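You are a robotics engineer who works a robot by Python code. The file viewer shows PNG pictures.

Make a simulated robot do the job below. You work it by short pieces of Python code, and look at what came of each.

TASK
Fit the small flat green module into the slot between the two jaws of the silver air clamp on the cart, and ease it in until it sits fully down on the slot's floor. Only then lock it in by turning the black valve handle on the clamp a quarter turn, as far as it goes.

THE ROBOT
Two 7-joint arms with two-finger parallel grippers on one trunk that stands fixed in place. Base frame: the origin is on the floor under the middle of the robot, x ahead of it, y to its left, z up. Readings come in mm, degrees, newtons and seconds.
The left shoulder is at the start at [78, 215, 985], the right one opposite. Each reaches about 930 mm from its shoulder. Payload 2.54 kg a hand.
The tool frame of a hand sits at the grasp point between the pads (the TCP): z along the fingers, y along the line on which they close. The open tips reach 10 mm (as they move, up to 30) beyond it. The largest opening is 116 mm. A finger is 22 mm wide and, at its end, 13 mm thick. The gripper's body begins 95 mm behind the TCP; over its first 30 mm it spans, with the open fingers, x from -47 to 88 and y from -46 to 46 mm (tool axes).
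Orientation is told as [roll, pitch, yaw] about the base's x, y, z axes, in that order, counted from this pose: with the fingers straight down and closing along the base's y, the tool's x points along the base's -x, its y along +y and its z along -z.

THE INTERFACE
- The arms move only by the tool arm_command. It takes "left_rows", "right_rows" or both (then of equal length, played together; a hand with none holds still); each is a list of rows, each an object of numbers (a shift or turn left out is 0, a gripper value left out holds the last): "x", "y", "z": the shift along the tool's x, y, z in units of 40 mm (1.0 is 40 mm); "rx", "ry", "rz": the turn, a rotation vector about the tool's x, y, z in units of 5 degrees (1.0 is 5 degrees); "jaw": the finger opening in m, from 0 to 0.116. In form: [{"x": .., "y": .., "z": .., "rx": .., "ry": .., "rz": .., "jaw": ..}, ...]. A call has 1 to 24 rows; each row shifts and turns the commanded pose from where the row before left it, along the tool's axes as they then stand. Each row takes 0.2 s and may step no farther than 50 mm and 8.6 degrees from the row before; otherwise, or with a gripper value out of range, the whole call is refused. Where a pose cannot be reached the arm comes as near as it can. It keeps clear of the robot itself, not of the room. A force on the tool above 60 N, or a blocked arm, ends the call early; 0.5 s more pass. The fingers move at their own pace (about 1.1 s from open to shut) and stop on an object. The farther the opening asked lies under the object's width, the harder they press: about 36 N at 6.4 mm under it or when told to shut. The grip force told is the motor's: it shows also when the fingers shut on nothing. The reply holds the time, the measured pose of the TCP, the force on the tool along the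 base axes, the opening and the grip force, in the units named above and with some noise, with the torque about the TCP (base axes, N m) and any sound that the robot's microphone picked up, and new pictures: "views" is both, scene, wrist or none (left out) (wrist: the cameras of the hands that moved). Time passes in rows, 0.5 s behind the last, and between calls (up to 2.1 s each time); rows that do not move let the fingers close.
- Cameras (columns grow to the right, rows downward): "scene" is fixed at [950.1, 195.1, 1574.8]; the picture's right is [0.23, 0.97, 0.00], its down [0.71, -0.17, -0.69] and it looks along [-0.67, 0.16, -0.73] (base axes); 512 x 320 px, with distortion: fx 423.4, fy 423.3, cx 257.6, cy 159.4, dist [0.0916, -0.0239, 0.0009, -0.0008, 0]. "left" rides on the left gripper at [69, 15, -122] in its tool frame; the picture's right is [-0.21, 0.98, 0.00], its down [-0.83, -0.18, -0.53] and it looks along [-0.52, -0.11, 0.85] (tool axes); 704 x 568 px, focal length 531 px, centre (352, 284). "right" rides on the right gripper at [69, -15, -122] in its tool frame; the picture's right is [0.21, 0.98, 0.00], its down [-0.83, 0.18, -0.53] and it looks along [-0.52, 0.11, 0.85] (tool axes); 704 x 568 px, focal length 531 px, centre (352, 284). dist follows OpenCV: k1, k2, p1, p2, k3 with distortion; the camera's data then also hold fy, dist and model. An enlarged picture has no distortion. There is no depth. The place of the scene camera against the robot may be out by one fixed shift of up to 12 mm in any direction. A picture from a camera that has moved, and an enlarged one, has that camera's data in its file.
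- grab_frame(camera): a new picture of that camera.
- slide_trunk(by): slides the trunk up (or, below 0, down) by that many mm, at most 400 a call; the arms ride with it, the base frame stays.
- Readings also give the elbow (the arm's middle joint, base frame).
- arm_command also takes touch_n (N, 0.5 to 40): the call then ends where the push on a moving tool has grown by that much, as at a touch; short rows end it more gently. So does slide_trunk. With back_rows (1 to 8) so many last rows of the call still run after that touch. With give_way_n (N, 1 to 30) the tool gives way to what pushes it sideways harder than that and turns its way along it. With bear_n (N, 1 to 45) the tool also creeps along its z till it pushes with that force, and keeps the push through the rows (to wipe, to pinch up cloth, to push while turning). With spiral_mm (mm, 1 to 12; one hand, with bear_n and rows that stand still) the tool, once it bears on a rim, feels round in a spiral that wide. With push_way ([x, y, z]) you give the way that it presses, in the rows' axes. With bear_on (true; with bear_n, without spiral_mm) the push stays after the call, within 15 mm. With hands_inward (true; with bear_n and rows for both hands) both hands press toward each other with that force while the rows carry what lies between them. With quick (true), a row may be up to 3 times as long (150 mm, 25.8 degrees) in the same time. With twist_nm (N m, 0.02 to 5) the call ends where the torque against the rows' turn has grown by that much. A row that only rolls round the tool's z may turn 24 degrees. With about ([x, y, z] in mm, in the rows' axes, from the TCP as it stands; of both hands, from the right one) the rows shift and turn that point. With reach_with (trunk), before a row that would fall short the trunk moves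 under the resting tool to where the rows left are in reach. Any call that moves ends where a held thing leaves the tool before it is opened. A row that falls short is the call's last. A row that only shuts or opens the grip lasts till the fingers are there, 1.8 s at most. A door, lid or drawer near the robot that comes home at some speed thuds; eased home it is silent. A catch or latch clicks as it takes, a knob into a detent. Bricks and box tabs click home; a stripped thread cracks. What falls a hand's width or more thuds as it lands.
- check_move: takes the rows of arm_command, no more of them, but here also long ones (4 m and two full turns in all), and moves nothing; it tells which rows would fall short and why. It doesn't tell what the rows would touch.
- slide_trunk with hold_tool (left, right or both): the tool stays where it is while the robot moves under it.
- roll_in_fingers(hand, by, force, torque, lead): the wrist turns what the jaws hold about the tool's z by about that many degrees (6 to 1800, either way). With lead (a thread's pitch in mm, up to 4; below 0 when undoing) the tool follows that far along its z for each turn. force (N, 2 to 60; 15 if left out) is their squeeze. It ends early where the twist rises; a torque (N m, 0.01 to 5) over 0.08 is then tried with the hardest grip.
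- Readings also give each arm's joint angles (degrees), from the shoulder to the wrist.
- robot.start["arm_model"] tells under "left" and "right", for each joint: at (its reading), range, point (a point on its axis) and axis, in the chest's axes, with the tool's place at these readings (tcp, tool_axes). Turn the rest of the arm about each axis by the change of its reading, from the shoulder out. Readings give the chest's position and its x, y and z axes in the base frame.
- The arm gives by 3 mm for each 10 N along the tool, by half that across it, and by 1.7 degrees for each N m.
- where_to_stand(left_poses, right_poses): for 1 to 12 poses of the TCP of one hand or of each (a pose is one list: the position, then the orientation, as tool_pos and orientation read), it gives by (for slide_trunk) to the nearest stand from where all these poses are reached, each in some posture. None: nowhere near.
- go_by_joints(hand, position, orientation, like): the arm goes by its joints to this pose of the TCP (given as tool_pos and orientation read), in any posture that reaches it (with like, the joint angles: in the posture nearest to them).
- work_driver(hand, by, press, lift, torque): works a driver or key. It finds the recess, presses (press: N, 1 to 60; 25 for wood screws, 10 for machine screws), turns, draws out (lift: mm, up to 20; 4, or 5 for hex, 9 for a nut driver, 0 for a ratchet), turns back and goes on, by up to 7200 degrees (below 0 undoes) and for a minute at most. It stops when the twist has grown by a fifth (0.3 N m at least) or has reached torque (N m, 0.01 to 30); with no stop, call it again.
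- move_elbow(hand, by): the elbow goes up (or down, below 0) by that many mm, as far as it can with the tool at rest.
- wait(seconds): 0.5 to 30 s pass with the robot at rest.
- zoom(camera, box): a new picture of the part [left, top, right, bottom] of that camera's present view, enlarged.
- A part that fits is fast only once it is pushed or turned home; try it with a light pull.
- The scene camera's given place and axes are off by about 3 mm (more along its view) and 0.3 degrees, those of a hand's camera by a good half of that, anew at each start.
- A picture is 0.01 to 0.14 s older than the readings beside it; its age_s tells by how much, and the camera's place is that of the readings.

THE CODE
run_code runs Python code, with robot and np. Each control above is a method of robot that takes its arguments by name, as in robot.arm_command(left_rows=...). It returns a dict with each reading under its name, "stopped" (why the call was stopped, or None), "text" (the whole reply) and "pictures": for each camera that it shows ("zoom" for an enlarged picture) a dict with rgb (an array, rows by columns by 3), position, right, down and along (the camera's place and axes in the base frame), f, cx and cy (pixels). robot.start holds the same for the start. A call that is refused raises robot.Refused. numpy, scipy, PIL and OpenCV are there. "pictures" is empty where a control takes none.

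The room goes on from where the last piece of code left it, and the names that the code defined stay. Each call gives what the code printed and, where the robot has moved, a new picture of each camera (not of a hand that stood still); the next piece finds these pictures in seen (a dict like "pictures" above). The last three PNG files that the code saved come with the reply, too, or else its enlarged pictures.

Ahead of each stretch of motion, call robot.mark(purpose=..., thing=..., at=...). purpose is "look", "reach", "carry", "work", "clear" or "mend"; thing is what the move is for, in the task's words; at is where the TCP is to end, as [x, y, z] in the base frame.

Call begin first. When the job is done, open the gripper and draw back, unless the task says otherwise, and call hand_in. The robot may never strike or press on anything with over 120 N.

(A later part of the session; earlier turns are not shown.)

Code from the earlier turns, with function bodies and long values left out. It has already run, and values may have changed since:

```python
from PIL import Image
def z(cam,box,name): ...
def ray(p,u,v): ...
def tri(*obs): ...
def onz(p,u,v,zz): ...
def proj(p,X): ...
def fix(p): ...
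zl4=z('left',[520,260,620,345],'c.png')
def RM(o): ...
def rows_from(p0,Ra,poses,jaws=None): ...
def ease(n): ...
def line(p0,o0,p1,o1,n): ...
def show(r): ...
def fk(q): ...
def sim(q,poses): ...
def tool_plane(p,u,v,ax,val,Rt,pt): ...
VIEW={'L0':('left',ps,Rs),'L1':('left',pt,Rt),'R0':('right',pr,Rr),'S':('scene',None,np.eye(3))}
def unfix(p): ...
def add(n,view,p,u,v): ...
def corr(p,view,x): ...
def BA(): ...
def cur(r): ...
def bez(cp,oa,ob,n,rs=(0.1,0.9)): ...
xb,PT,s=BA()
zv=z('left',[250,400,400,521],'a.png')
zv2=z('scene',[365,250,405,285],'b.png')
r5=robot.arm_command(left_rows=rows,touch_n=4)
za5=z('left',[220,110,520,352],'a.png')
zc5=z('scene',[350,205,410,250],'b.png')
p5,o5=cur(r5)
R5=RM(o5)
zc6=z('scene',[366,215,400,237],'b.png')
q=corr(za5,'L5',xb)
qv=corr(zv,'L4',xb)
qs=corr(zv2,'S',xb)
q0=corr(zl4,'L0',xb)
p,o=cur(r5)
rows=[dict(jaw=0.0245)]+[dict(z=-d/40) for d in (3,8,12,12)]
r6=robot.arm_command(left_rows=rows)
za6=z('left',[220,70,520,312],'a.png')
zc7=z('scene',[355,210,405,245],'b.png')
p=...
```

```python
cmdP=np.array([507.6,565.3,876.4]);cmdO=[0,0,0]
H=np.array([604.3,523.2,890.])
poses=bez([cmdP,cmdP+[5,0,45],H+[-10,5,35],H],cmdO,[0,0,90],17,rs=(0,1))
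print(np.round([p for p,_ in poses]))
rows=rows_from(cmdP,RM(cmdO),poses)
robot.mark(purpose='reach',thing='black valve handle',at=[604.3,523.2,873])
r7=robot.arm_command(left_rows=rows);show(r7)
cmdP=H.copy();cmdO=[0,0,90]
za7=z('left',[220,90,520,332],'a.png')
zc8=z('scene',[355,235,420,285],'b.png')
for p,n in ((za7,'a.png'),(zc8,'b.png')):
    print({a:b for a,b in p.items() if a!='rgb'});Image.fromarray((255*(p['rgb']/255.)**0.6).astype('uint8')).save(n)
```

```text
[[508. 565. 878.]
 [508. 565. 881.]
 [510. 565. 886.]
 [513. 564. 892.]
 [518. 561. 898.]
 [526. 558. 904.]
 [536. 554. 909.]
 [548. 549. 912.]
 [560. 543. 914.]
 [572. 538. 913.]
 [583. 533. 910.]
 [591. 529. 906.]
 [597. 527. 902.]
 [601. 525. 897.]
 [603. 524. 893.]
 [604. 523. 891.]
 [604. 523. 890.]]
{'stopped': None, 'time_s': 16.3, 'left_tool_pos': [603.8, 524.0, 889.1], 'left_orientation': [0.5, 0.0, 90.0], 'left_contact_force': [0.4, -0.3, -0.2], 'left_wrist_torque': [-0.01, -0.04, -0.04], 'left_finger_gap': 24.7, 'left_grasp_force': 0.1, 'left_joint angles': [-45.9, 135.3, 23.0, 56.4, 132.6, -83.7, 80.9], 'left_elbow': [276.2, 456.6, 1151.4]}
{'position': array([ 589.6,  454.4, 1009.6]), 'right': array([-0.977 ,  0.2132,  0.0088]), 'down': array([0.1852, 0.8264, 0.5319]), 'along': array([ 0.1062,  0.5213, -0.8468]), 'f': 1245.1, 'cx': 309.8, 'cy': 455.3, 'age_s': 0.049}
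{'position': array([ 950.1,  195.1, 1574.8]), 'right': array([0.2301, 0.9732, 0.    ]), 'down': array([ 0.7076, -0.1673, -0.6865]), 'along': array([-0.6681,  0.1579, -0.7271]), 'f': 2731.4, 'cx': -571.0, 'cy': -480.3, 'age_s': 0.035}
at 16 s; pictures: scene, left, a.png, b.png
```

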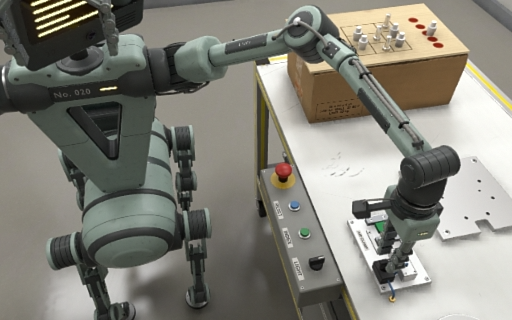

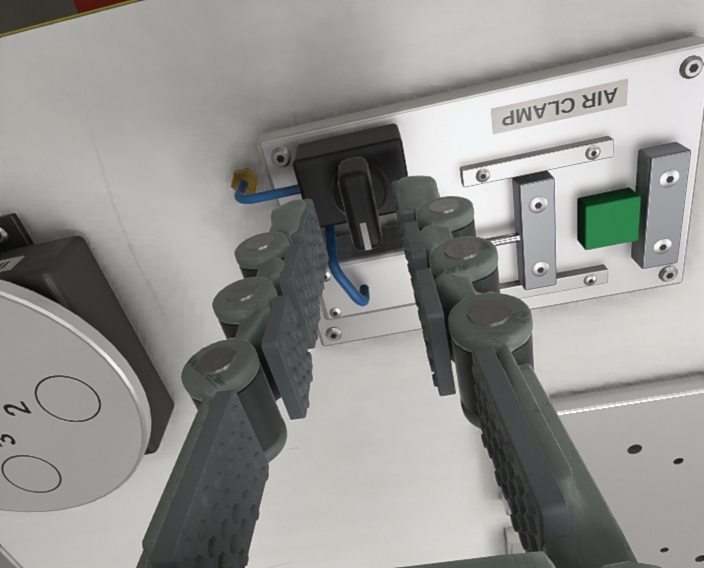

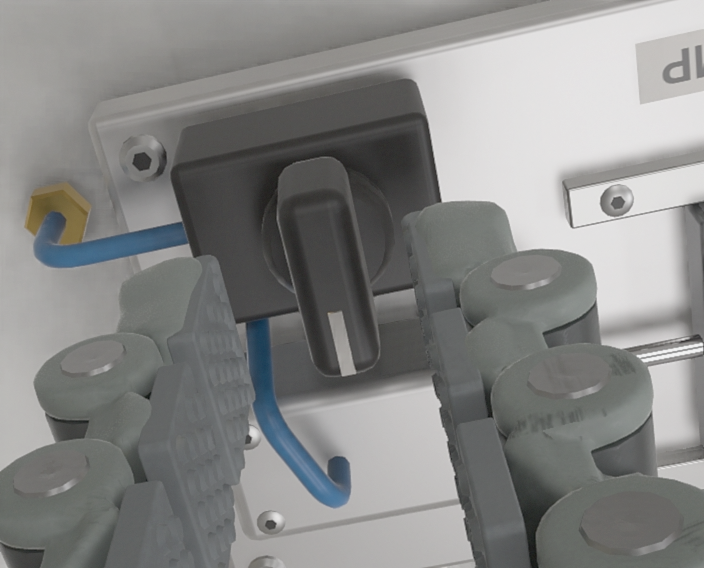

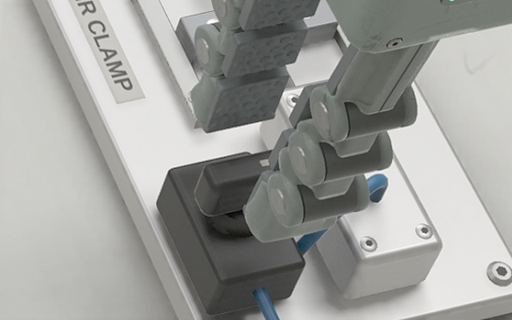

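```python
p7,o7=cur(r7);R7=RM(o7);VIEW['L7']=('left',p7,R7);L7=seen['left']
add('mk1','L7',za7,342,311);add('mk4','L7',za7,328,314);add('mk2','L7',za7,356,374);add('mk3','L7',za7,342,376)
add('mk1','L4',zv,273,486);add('mk4','L4',zv,279,503);add('mk3','L4',zv,402,487)
add('r2','L7',za7,617,200);add('r1','L7',L7,593,153);add('s3','L7',L7,538.5,204);add('s4','L7',L7,540.5,269);add('s1','L7',L7,670,178);add('s2','L7',L7,662,246);add('b1','L7',L7,692,67)
xb,PT,s=BA()
for n in ('s1','s3','r2','mk1','mk2','mk3','mk4'): print(n,PT[n].round(1))
q=corr(za7,'L7',xb);zt=PT['mk1'][2]
print([onz(q,u,v,zt).round(1) for u,v in [(342,311),(328,314),(356,374),(342,376)]])
print('ends',[onz(q,u,v,zt-1.5).round(1) for u,v in [(313,195),(349,375),(290,270),(366,270)]])
print('base',[onz(q,u,v,829).round(1) for u,v in [(262,240),(392,222)]])
print('body',[onz(q,u,v,826).round(1) for u,v in [(172,168),(428,114),(250,321),(400,291)]])
print('tips',[(p7+R7@tool_plane(q,u,v,2,xb[19],R7,p7)).round(1) for u,v in [(216,256),(255,397),(402,218),(428,355)]], p7+R7@[0,0,31])
```

```text
cost 80.29049981135522 286
[[ 2.5  -1.9  -0.65  0.24  0.41 -0.05]
 [ 2.2  -0.38 -0.85  0.03  0.17 -0.08]
 [-0.98 -3.84 -1.17 -0.26 -0.11 -0.27]] [ 9.94 31.   10.97 -0.06]
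s1 [487.5 549.2 816.6]
s3 [537.2 549.4 816.5]
r2 [556.3 534.9 810.5]
mk1 [602.7 525.3 852.9]
mk2 [602.6 535.4 852.6]
mk3 [604.9 535.4 852.8]
mk4 [604.7 525.2 853. ]
[array([602.4, 525.2, 852.9]), array([604.4, 525.3, 852.9]), array([602.4, 535.3, 852.9]), array([604.4, 535.2, 852.9])]
ends [array([602.9, 508.5, 851.4]), array([603.5, 536.1, 851.4]), array([608.2, 518.3, 851.4]), array([598. , 520.6, 851.4])]
base [array([613.7, 521.9, 829. ]), array([593.5, 523.3, 829. ])]
body [array([624.8, 508.8, 826. ]), array([585.3, 508.9, 826. ]), array([619.3, 536.3, 826. ]), array([594.4, 536.3, 826. ])]
tips [array([616.6, 511.6, 858. ]), array([616.5, 533.2, 858. ]), array([591.9, 511.5, 858.2]), array([591.8, 531.7, 858.2])] [603.5294774  524.         858.10118039]
at 16 s; pictures: none, as the robot has not moved
```

```python
T=cmdP+[-0.6,0.3,-16.5]
poses=line(cmdP,cmdO,T,cmdO,4)
rows=rows_from(cmdP,RM(cmdO),poses,[None,None,None,0.020])+[dict(jaw=0.004)]
r8=robot.arm_command(left_rows=rows);show(r8);cmdP=T
za8=z('left',[220,110,520,352],'a.png')
Image.fromarray((255*(za8['rgb']/255.)**0.6).astype('uint8')).save('a.png')
```

```text
{'stopped': None, 'time_s': 22.4, 'left_tool_pos': [603.8, 524.5, 871.4], 'left_orientation': [0.5, 0.0, 89.9], 'left_contact_force': [-2.3, 1.8, -1.3], 'left_wrist_torque': [-0.01, -0.03, -0.02], 'left_finger_gap': 10.1, 'left_grasp_force': 17.5, 'left_joint angles': [-46.7, 134.6, 22.8, 57.9, 132.1, -81.8, 81.4], 'left_elbow': [274.9, 459.5, 1143.0]}
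at 22 s; pictures: scene, left, a.png
```

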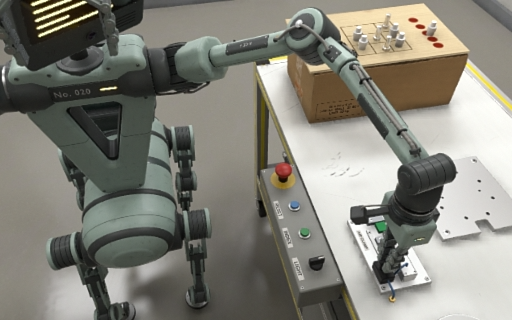

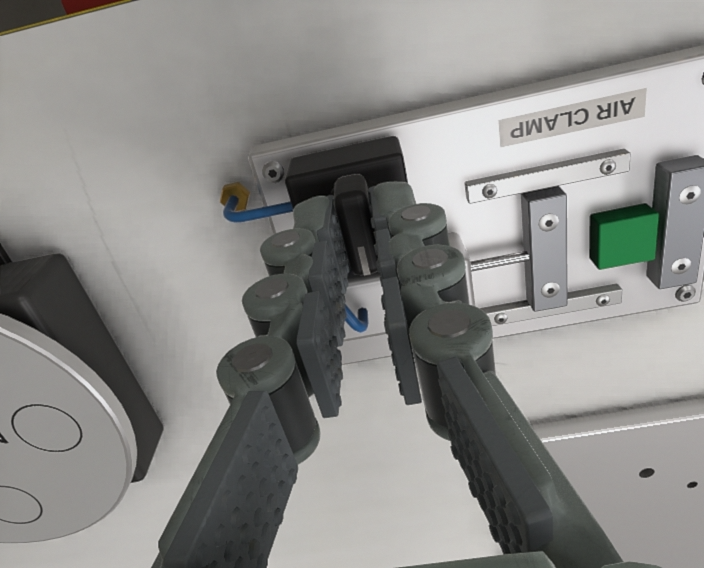

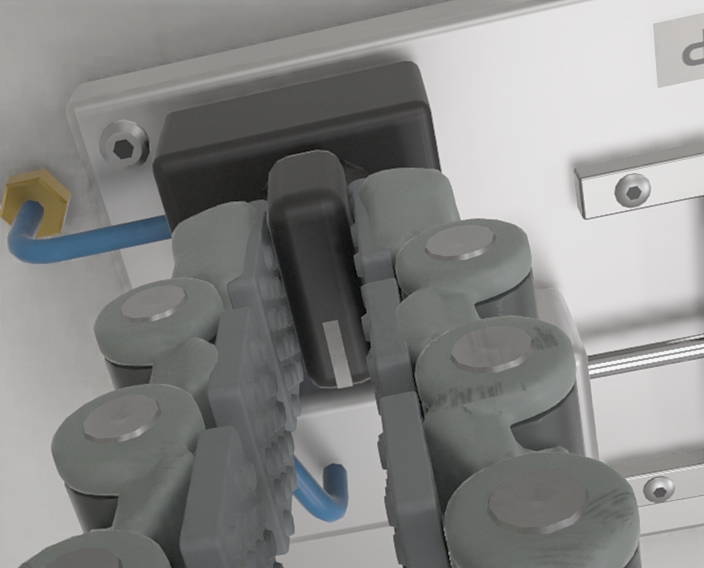

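```python
robot.mark(purpose='work',thing='black valve handle',at=[603.7,523.5,873])
st=[1.5,1.5,2,3,4,6]+[7]*7+[6,5,3,2,2]+[1.5]*6
r9=robot.arm_command(left_rows=[dict(rz=d/5) for d in st],twist_nm=0.45);print(r9['text'])
za9=z('left',[220,110,520,352],'a.png')
Image.fromarray((255*(za9['rgb']/255.)**0.6).astype('uint8')).save('a.png')
```

```text
time_s: 28.4
left_tool_pos: [603.5, 523.2, 871.9]
left_orientation: [0.1, 0.2, -0.3]
left_contact_force: [-1.2, 0.4, -0.3]
left_wrist_torque: [-0.01, -0.04, 0.29]
left_finger_gap: 10.1
left_grasp_force: 28.9
left_joint angles: [-50.3, 129.8, 35.4, 58.4, 121.8, -85.7, -5.4]
left_elbow: [268.0, 474.7, 1121.2]
right_tool_pos: [331.1, 44.3, 1209.3]
right_orientation: [0.0, -0.1, 0.1]
right_contact_force: [0.2, 0.9, -0.3]
right_wrist_torque: [0.03, -0.05, 0.0]
right_finger_gap: 115.7
right_grasp_force: 0.1
right_joint angles: [148.5, 8.8, -85.9, 71.7, -34.4, 115.0, -101.5]
right_elbow: [257.9, -246.4, 1285.4]
left joints allow a turn about the tool's z of: [170.0, -190.0]
trunk travel left (down, up): [-223.0, 66.0]
chest position: [47.6, -0.3, 988.4]
chest axes: [[1.0, 0.0, 0.0], [0.0, 1.0, 0.0001], [0.0, -0.0001, 1.0]]
heard: click
stopped in row 24 (left hand): the torque grew by the amount asked; the commanded pose is now the measured one
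at 28 s; pictures: scene, left, a.png
```

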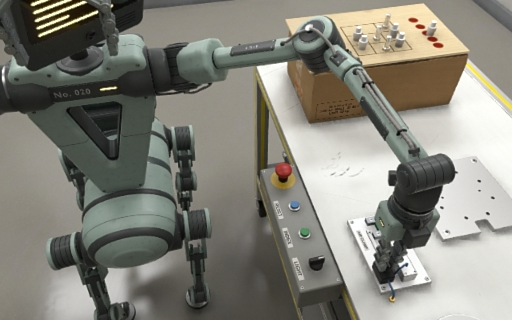

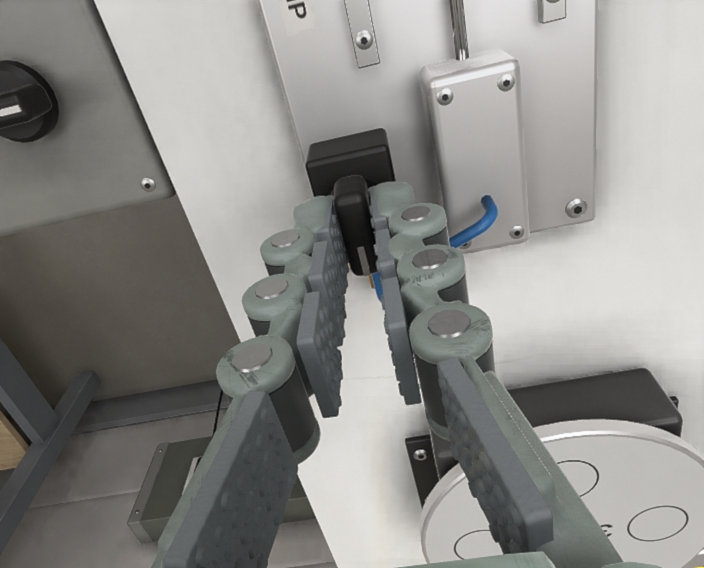

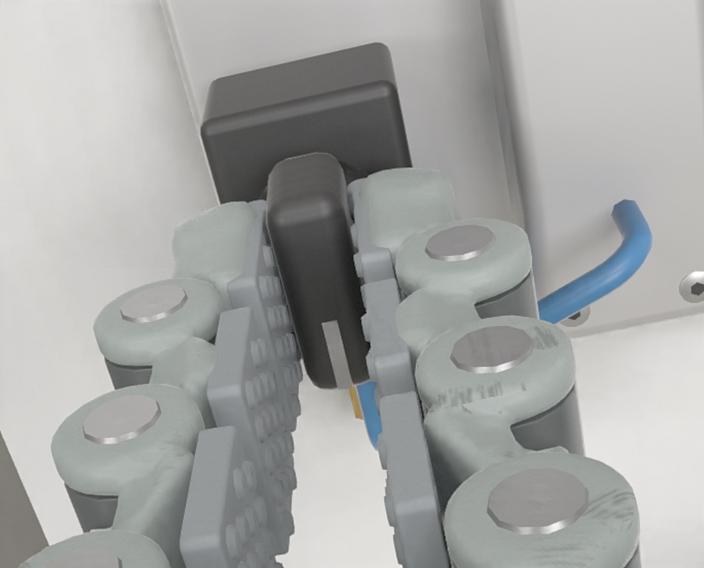

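```python
p,o=cur(r9);E=np.array([500,520,990.])
robot.mark(purpose='clear',thing='black valve handle',at=E.tolist())
poses=bez([p,p+[0,0,70],p+[-20,0,105],E],o,[0,0,0],9)
jaws=[0.024 if P[2]<900 else 0.07 for P,_ in poses]
print(np.round([P for P,_ in poses]))
rows=[dict(jaw=0.024)]+rows_from(p,RM(o),poses,jaws)
r10=robot.arm_command(left_rows=rows);show(r10)
zf=z('scene',[340,205,440,300],'a.png')
zg=z('left',[330,20,620,254],'b.png')
zh=z('scene',[355,210,405,245],'c.png')
```

```text
[[603. 523. 878.]
 [603. 523. 895.]
 [599. 523. 918.]
 [590. 523. 942.]
 [574. 523. 962.]
 [551. 522. 976.]
 [527. 521. 984.]
 [507. 520. 989.]
 [500. 520. 990.]]
{'stopped': None, 'time_s': 31.5, 'left_tool_pos': [501.1, 521.6, 990.3], 'left_orientation': [0.1, 0.0, -0.8], 'left_contact_force': [0.3, -0.2, -0.7], 'left_wrist_torque': [0.05, -0.02, 0.05], 'left_finger_gap': 70.2, 'left_grasp_force': 0.0, 'left_joint angles': [-23.8, 120.3, 31.9, 74.5, 115.6, -101.3, 0.7], 'left_elbow': [169.2, 513.4, 1152.6]}
at 31 s; pictures: scene, left, a.png, b.png, c.png
```

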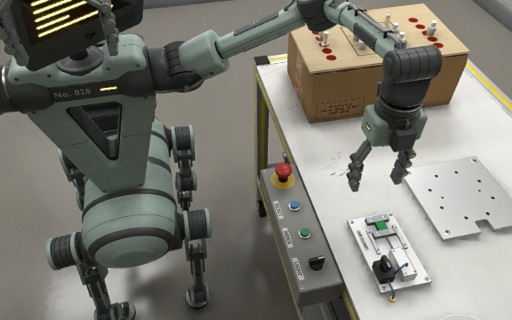

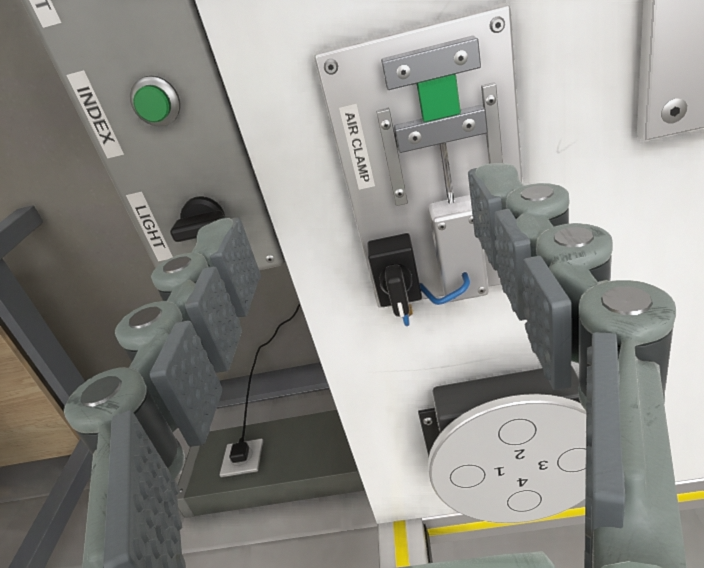

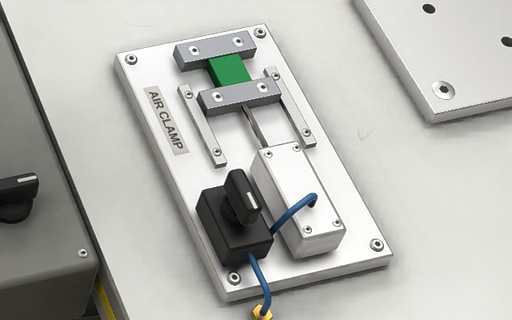

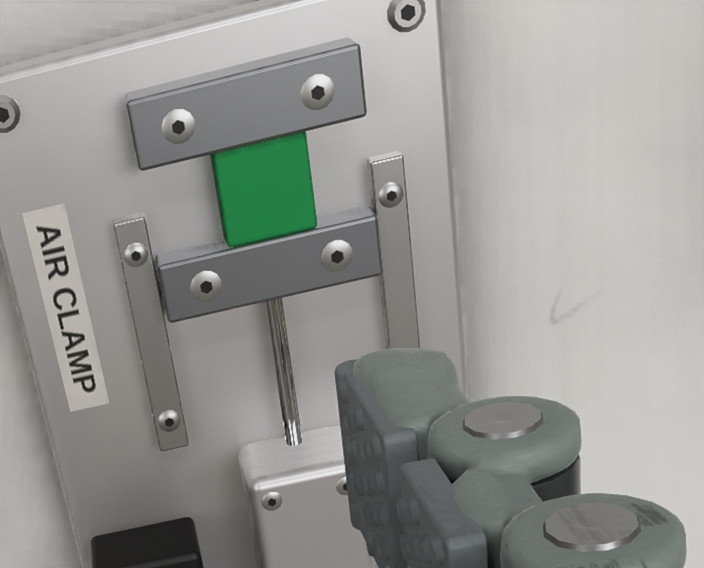

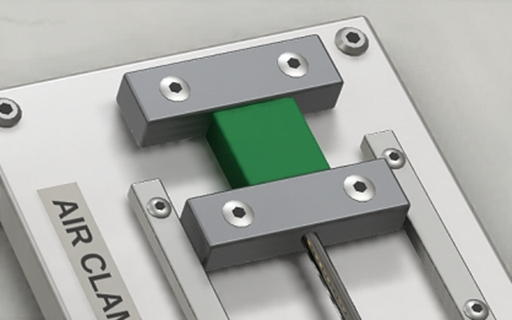

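```python
pe,oe=cur(r10);VIEW['LE']=('left',pe,RM(oe));q=corr(zg,'LE',xb);qs=corr(zh,'S',xb)
for n,a,b in [('s1',(178,127),(175,88)),('s3',(206,287),(238,213)),('s2',(318,93),(294,63)),('s4',(337,257),(360,187)),('fixBL',(139,170),(147,120)),('movTL',(159,268),(186,200))]:
    print(n,tri((q,*a),(qs,*b))[0].round(1))
for u,v in [(212,113),(289,97)]:
    o_,d=ray(qs,u,v);x=tri((q,139,170),(qs,147,120))[0][0]+0.4;print('module top',(o_+d*(x-o_[0])/d[0]).round(1))
zk=z('left',[350,230,470,327],'a.png');Image.fromarray((255*(zk['rgb']/255.)**0.6).astype('uint8')).save('a.png')
z('scene',[270,0,480,130],'b.png');
```

```text
s1 [486.6 549.4 815.6]
s3 [522.4 549.4 815.4]
s2 [486.7 579.8 815.5]
s4 [522.5 579.7 815.2]
fixBL [493.5 539.4 815.5]
movTL [515.8 539.6 814.7]
module top [493.9 557.1 812.7]
module top [493.9 576.8 812.5]
at 31 s; pictures: a.png, b.png
```

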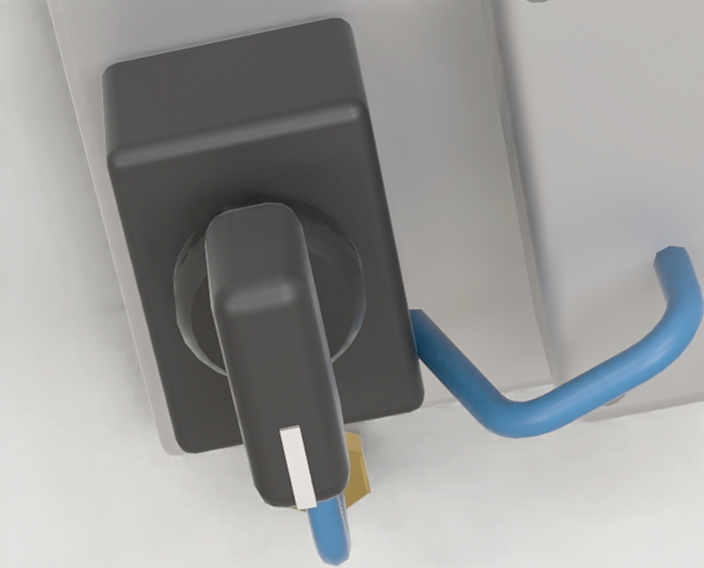

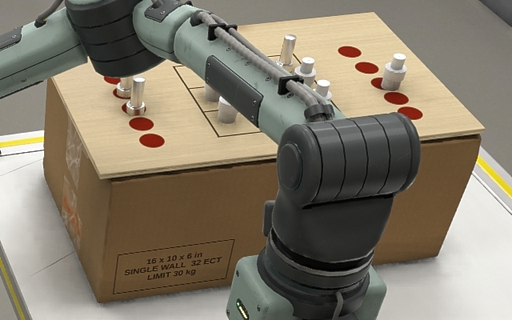

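Request:
hand_in()

```text
Handed in.
```

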